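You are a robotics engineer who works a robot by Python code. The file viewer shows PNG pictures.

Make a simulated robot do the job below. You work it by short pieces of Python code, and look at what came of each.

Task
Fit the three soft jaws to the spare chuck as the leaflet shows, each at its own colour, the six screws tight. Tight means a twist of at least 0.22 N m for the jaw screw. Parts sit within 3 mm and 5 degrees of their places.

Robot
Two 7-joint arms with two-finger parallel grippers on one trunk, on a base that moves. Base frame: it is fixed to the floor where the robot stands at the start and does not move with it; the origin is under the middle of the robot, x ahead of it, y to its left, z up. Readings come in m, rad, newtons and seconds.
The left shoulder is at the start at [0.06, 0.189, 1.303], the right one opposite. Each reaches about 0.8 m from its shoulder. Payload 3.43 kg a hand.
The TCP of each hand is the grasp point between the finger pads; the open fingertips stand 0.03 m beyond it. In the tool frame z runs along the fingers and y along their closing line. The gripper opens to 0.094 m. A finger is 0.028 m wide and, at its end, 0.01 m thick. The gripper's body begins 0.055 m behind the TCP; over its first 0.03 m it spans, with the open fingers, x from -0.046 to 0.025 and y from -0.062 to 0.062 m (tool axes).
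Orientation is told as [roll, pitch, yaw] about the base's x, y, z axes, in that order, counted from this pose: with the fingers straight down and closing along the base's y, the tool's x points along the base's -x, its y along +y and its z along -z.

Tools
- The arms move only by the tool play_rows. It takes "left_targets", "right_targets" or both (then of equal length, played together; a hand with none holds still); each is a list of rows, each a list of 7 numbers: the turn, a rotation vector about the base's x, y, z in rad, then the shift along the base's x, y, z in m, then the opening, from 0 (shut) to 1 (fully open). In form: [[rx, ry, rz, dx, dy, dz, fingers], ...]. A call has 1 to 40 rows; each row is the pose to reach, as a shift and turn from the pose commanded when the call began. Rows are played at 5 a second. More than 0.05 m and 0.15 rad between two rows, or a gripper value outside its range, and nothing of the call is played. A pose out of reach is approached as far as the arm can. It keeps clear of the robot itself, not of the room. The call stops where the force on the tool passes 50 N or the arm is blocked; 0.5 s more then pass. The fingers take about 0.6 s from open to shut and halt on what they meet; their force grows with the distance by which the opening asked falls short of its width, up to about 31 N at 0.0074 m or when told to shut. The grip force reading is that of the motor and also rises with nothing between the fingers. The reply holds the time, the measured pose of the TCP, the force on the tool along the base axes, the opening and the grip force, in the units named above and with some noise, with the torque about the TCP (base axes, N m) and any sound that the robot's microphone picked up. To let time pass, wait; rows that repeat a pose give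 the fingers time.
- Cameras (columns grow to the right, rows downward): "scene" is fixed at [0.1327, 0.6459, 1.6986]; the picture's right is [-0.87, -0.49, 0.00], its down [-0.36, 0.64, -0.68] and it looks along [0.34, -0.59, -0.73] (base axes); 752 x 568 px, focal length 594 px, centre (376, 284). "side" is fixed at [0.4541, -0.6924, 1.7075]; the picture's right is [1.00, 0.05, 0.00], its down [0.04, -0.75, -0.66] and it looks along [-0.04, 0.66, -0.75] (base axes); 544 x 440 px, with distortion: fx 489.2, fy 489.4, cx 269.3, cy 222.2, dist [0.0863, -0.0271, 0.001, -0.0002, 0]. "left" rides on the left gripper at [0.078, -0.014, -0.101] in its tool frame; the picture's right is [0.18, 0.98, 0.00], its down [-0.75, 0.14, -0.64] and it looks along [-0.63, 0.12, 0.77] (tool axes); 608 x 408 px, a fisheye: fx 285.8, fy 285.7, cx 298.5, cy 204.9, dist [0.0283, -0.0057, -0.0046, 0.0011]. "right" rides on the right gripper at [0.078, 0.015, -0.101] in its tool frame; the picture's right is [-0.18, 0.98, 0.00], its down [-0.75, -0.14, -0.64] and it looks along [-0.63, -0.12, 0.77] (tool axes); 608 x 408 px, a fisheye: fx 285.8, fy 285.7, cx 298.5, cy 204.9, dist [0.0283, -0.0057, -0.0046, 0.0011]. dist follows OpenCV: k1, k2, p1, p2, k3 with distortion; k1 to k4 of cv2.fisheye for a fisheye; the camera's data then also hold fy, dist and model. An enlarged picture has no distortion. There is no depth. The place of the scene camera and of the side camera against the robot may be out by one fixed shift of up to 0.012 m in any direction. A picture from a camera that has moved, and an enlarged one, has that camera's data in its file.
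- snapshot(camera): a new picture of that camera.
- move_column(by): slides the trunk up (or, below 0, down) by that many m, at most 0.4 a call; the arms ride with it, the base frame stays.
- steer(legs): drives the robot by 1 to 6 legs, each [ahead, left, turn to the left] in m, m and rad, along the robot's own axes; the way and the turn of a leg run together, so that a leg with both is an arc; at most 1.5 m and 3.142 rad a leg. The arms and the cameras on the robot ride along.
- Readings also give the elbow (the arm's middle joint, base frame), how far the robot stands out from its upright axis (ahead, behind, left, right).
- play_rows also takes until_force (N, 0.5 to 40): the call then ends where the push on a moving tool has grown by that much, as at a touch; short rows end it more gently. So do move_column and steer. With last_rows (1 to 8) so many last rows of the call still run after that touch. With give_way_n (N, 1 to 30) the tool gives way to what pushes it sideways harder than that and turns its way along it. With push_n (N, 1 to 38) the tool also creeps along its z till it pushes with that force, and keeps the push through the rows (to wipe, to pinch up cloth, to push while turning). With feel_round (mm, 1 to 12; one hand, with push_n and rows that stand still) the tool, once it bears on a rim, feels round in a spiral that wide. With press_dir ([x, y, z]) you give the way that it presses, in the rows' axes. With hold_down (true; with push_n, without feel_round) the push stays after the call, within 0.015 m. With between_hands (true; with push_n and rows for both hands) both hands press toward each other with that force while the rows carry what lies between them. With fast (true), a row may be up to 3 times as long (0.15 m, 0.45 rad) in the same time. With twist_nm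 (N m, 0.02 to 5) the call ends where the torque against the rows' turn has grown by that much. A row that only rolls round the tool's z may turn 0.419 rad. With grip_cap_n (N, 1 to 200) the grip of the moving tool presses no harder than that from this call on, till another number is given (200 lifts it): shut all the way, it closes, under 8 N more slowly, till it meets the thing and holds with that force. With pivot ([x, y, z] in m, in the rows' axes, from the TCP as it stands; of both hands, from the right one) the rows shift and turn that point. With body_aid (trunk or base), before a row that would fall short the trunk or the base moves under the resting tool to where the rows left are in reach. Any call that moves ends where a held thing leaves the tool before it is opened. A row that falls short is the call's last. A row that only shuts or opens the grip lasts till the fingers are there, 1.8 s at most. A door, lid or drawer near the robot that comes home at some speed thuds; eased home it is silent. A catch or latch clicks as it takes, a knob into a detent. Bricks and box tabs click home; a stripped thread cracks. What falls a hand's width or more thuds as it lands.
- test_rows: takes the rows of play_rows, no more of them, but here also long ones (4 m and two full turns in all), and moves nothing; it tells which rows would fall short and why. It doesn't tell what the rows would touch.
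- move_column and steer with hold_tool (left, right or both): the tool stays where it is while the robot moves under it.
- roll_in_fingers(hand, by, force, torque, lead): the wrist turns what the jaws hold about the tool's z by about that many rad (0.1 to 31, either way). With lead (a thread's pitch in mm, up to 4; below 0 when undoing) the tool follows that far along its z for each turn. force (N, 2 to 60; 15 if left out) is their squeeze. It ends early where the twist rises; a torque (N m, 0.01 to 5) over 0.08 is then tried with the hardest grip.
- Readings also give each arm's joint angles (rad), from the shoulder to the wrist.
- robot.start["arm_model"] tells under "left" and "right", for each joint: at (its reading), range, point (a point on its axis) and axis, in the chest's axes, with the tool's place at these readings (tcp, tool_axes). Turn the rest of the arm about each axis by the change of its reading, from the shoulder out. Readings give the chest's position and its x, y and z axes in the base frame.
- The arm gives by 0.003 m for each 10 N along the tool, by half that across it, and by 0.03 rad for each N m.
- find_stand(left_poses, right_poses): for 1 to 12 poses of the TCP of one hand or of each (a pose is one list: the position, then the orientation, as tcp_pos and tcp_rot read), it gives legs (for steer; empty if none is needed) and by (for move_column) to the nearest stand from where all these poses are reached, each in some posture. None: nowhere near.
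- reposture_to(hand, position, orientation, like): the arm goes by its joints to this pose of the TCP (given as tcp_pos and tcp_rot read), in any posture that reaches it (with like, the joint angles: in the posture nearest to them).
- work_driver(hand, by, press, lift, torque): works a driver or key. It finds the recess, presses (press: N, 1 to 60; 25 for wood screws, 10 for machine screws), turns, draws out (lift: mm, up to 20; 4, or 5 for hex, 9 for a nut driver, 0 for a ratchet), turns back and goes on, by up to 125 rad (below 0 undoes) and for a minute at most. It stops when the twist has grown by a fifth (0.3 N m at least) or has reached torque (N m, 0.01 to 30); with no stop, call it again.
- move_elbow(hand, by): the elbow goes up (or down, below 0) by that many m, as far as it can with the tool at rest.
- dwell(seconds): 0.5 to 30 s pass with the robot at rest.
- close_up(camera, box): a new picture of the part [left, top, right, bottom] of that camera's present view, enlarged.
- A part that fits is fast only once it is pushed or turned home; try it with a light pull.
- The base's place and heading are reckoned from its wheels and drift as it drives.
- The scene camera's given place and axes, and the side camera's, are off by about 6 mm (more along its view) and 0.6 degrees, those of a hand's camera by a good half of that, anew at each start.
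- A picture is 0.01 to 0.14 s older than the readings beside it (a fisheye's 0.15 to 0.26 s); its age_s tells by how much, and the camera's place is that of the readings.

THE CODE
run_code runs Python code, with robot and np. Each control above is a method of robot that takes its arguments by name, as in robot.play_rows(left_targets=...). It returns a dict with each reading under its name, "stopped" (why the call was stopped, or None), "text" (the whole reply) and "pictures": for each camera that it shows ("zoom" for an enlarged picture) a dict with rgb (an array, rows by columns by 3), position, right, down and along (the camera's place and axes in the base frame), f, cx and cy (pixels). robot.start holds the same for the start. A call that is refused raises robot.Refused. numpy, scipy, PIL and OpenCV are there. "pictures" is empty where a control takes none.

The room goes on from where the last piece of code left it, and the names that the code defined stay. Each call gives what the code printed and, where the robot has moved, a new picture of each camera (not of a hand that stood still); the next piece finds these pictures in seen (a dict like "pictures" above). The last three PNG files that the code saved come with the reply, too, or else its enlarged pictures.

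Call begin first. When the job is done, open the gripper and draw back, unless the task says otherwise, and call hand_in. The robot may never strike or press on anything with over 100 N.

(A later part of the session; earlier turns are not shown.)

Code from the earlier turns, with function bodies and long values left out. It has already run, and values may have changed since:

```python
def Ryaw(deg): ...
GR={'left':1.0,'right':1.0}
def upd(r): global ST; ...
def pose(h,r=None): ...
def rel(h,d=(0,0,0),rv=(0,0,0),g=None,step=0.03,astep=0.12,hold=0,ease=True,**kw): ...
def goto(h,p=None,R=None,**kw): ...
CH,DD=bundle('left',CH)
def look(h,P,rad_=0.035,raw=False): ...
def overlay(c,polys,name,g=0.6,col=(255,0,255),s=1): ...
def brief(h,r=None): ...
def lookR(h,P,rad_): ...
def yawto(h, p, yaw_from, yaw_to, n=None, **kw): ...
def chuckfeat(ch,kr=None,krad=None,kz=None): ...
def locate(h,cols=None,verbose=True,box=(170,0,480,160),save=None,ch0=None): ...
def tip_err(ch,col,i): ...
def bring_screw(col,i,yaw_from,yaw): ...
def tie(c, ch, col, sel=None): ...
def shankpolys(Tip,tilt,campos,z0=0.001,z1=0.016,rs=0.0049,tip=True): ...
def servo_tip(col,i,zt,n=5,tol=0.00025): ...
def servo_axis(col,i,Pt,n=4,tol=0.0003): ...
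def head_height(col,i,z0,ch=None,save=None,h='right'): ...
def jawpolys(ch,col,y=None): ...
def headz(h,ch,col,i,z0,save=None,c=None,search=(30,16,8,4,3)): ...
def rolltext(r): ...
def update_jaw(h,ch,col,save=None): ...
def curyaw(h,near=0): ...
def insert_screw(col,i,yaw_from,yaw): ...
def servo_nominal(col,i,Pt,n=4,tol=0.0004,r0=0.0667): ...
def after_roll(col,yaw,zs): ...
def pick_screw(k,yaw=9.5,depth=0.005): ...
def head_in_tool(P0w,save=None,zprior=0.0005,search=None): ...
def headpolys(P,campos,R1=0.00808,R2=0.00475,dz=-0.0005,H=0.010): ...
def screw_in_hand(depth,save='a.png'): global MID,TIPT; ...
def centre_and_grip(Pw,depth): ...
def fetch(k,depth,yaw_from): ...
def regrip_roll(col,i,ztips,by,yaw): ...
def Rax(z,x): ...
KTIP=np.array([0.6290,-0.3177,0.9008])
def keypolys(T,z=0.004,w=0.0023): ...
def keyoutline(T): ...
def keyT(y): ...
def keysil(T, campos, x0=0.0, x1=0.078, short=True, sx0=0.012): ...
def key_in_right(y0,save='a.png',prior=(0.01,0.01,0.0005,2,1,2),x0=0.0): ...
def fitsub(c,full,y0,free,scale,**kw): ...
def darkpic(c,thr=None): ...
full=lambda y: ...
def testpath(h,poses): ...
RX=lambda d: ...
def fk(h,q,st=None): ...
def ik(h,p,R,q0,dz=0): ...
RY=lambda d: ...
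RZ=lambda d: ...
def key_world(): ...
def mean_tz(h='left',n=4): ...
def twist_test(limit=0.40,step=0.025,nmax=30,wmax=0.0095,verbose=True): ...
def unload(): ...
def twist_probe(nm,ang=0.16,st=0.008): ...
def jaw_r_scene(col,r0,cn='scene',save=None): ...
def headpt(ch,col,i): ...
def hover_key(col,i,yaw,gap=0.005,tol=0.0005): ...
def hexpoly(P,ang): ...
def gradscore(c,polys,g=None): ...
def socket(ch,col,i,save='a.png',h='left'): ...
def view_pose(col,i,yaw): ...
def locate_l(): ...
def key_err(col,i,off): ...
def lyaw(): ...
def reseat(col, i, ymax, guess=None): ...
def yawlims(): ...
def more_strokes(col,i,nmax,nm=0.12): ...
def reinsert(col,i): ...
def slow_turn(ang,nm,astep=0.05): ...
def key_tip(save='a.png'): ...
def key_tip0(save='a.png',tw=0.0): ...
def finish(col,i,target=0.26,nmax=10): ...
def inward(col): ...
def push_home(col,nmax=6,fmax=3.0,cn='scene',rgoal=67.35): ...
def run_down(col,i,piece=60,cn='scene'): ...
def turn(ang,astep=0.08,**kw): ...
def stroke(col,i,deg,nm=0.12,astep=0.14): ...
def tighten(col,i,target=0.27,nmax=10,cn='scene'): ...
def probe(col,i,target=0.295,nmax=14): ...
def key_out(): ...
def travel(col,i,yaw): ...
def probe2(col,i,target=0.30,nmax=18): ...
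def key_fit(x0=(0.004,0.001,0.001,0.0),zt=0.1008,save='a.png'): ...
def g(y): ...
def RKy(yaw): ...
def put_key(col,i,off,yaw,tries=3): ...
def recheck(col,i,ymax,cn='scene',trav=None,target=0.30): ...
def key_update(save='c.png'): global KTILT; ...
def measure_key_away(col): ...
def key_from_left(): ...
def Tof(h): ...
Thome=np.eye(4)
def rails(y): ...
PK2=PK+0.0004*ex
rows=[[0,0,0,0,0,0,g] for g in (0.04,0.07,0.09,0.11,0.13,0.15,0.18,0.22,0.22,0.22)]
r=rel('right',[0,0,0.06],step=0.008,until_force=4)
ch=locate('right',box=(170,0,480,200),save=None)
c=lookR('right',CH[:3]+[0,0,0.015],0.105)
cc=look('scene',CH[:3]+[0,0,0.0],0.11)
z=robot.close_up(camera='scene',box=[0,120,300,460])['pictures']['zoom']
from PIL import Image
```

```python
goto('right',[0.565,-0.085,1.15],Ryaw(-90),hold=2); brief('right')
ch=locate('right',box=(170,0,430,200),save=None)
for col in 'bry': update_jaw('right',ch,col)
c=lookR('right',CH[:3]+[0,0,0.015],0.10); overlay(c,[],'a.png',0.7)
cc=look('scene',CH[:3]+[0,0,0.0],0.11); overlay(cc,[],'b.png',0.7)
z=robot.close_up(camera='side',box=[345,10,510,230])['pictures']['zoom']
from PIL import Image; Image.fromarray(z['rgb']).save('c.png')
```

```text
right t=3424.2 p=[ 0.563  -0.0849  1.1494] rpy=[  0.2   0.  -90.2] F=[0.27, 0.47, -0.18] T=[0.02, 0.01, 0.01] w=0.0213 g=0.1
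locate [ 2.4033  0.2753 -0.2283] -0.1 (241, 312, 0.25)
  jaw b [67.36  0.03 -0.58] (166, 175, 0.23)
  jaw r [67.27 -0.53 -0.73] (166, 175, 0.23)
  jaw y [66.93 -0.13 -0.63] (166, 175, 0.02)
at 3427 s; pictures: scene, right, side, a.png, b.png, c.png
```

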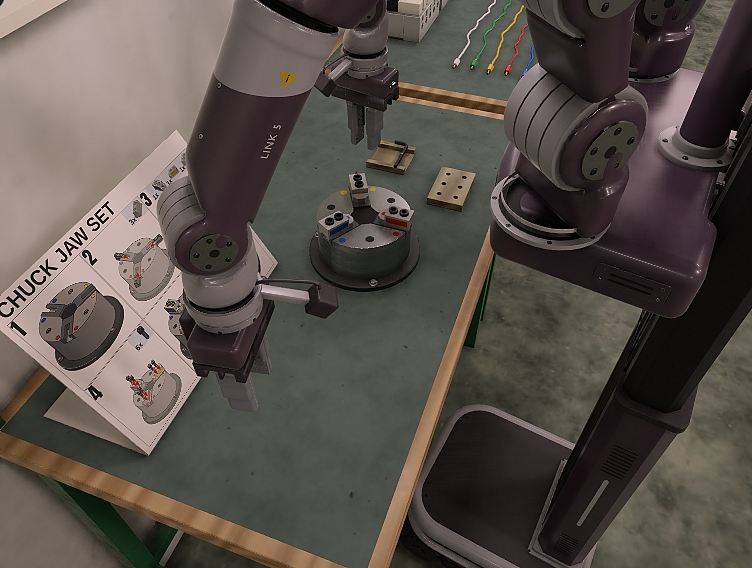

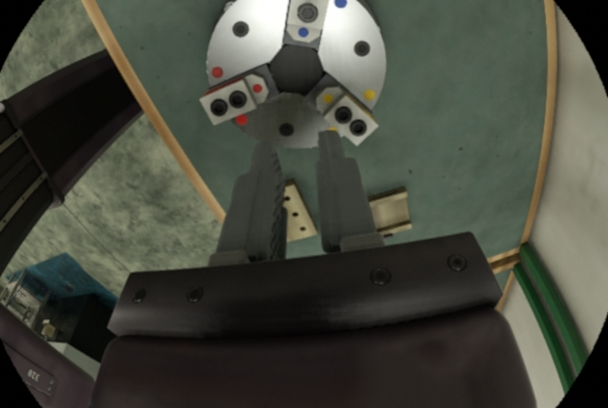

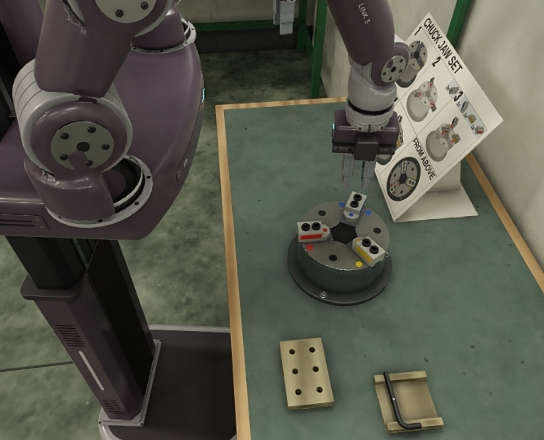

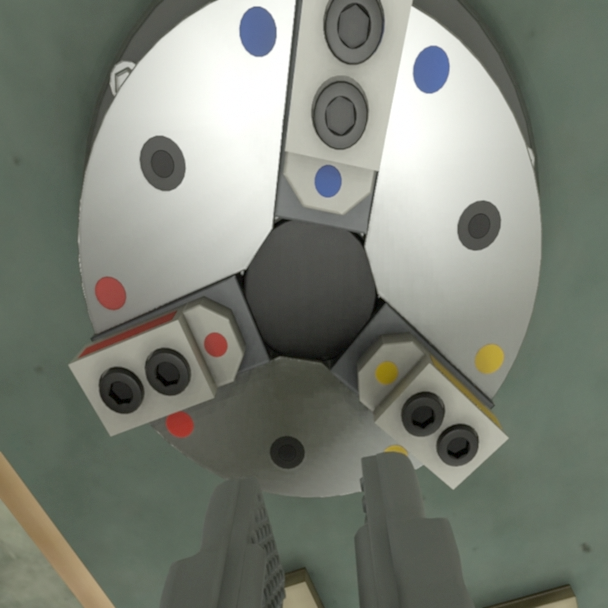

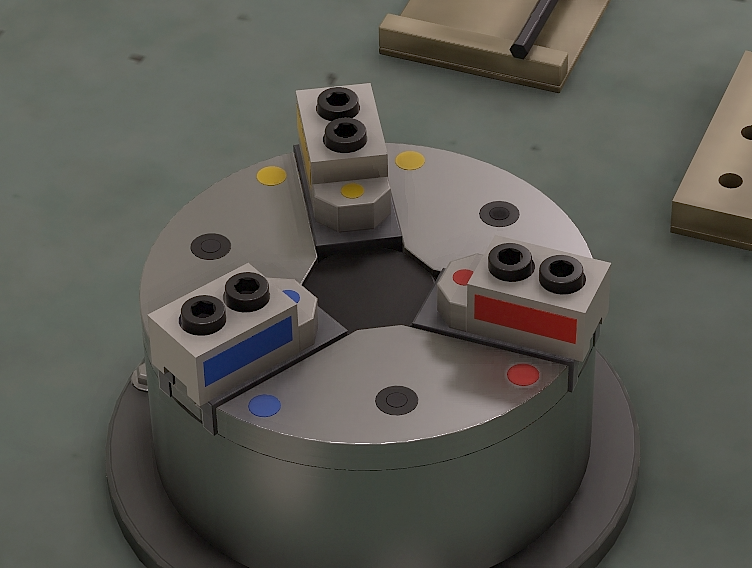

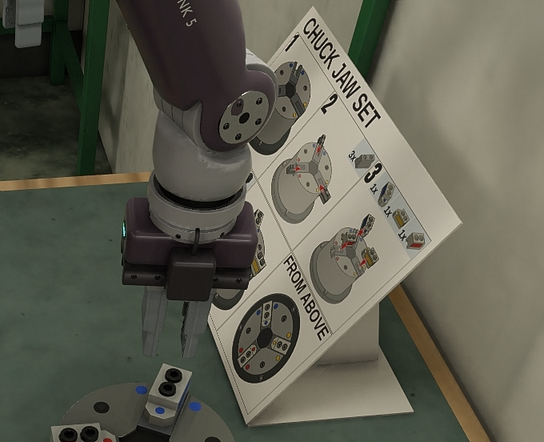

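```python
goto('right',[0.50,-0.28,1.19],Ryaw(-70),g=1.0,step=0.03)
goto('right',[0.42,-0.46,1.20],Ryaw(-40),step=0.03,hold=1); brief('right')
goto('left',[0.40,0.42,1.20],Ryaw(20),g=1.0,step=0.02,hold=3); brief('left')
z=robot.close_up(camera='side',box=[378,150,430,208])['pictures']['zoom']; Image.fromarray(z['rgb']).save('c.png')
cs=look('side',CH[:3]+[0,0,0.0],0.11); overlay(cs,[],'b.png',0.7)
upd(robot.dwell(seconds=20))
print(jaw_r_scene('b',0.067)[0], jaw_r_scene('r',0.067)[0], jaw_r_scene('y',0.067,'side')[0])
```

```text
right t=3434.9 p=[ 0.4191 -0.4629  1.1992] rpy=[ -0.3   0.3 -40. ] F=[-0.3, 0.5, -0.7] T=[-0.03, 0.01, 0.02] w=0.0935 g=0.1
left t=3437.2 p=[0.3997 0.4208 1.1998] rpy=[ 0.1  0.4 19.6] F=[-0.03, -0.06, -0.04] T=[-0.03, -0.01, 0.02] w=0.0941 g=0.1
[67.46 -0.53] [67.35 -0.85] [67.19 -1.1 ]
at 3459 s; pictures: scene, right, left, side, c.png, b.png
```

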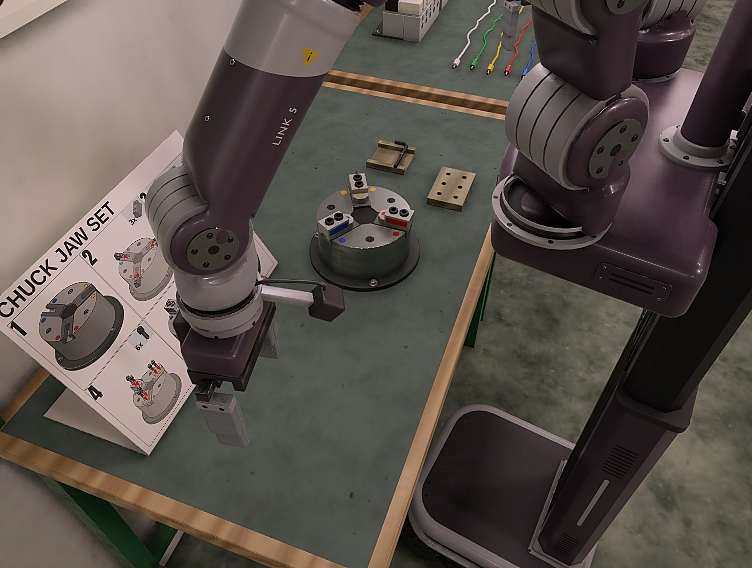

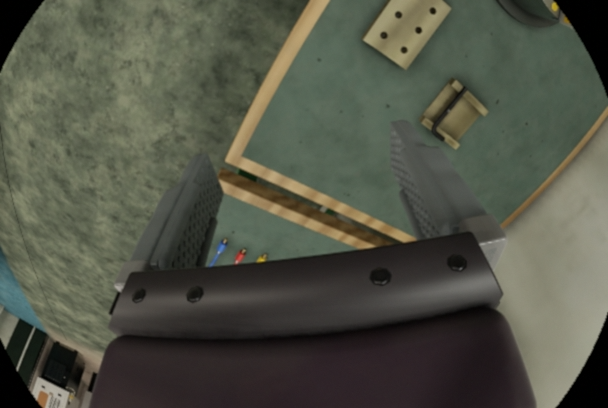

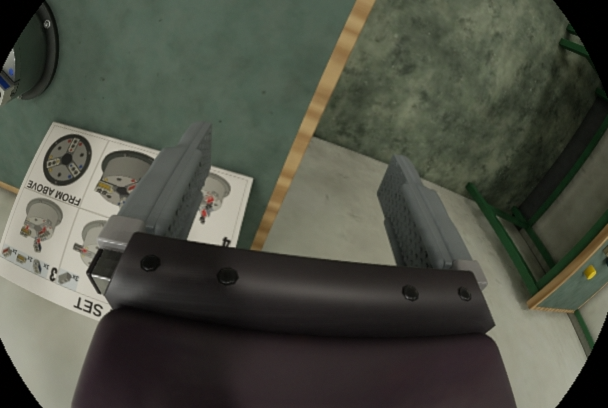

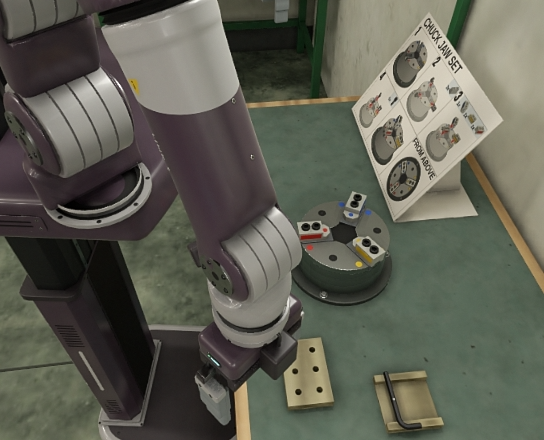

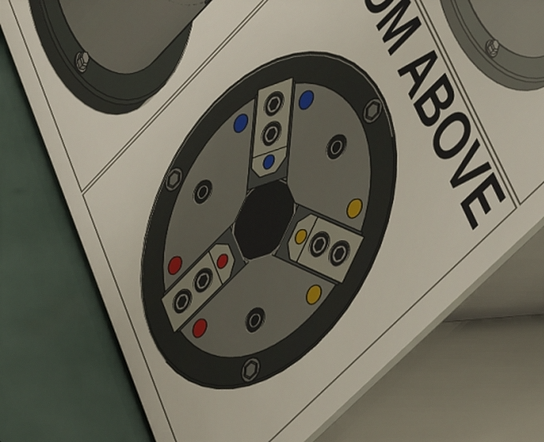

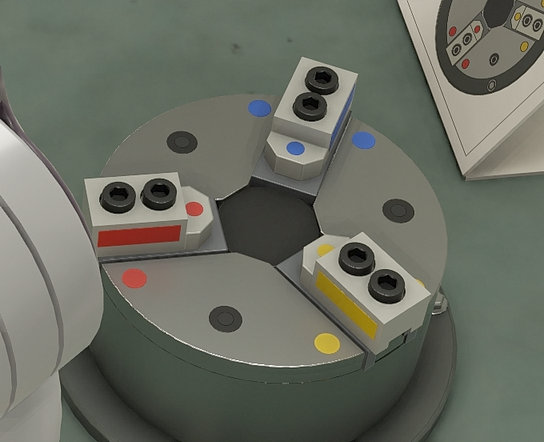

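```python
import cv2
F=chuckfeat(CH); cen=np.array([np.mean(np.array(f)[:,:2],0) for f in F]); a=np.radians(CH[3]); Rm=np.array([[np.cos(a),np.sin(a)],[-np.sin(a),np.cos(a)]])
loc=(cen-CH[:2])@Rm.T*1000; print(np.round(loc,1))
ang=np.degrees(np.arctan2(loc[:,1],loc[:,0])); rr=np.linalg.norm(loc,axis=1); print(np.round(ang,1),np.round(rr,1))
# leaflet pixels of the six dots and three caps, by angle from the blue slot (counter-clockwise from above)
pix={17:(241,123),-17:(306,100),103:(175,265),137:(200,328),-103:(355,208),-137:(314,294),60:(203,191),-60:(337,147),180:(255,319)}
S=[];D=[]
for k,v in pix.items():
    j=np.argmin(np.abs((ang-k+180)%360-180)); S.append(v); D.append(loc[j])
H,_=cv2.findHomography(np.array(S,float),np.array(D,float)); tr=lambda P:cv2.perspectiveTransform(np.array(P,float)[None],H)[0]
print('residual',np.round(np.abs(tr(S)-np.array(D)).max(),2))
print(np.round(np.linalg.norm(tr([(272,133),(274,104),(204,279),(182,301),(319,244),(339,252)]),axis=1),1))
```

```text
[[ 72.1  27.9]
 [ 72.1 -28.2]
 [-60.2  48.2]
 [-11.7  76.3]
 [-11.7 -76.6]
 [-60.2 -48.6]
 [ 33.   56.9]
 [-65.8  -0.2]
 [ 33.  -57.3]]
[  21.1  -21.4  141.3   98.7  -98.7 -141.1   59.9 -179.8  -60. ] [77.3 77.4 77.2 77.1 77.5 77.4 65.8 65.8 66.1]
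residual 0.48
[57.5 77.1 56.  77.  56.7 76.3]
at 3459 s; pictures: none, as the robot has not moved
```

Request:
hand_in()

```text
Handed in.
```

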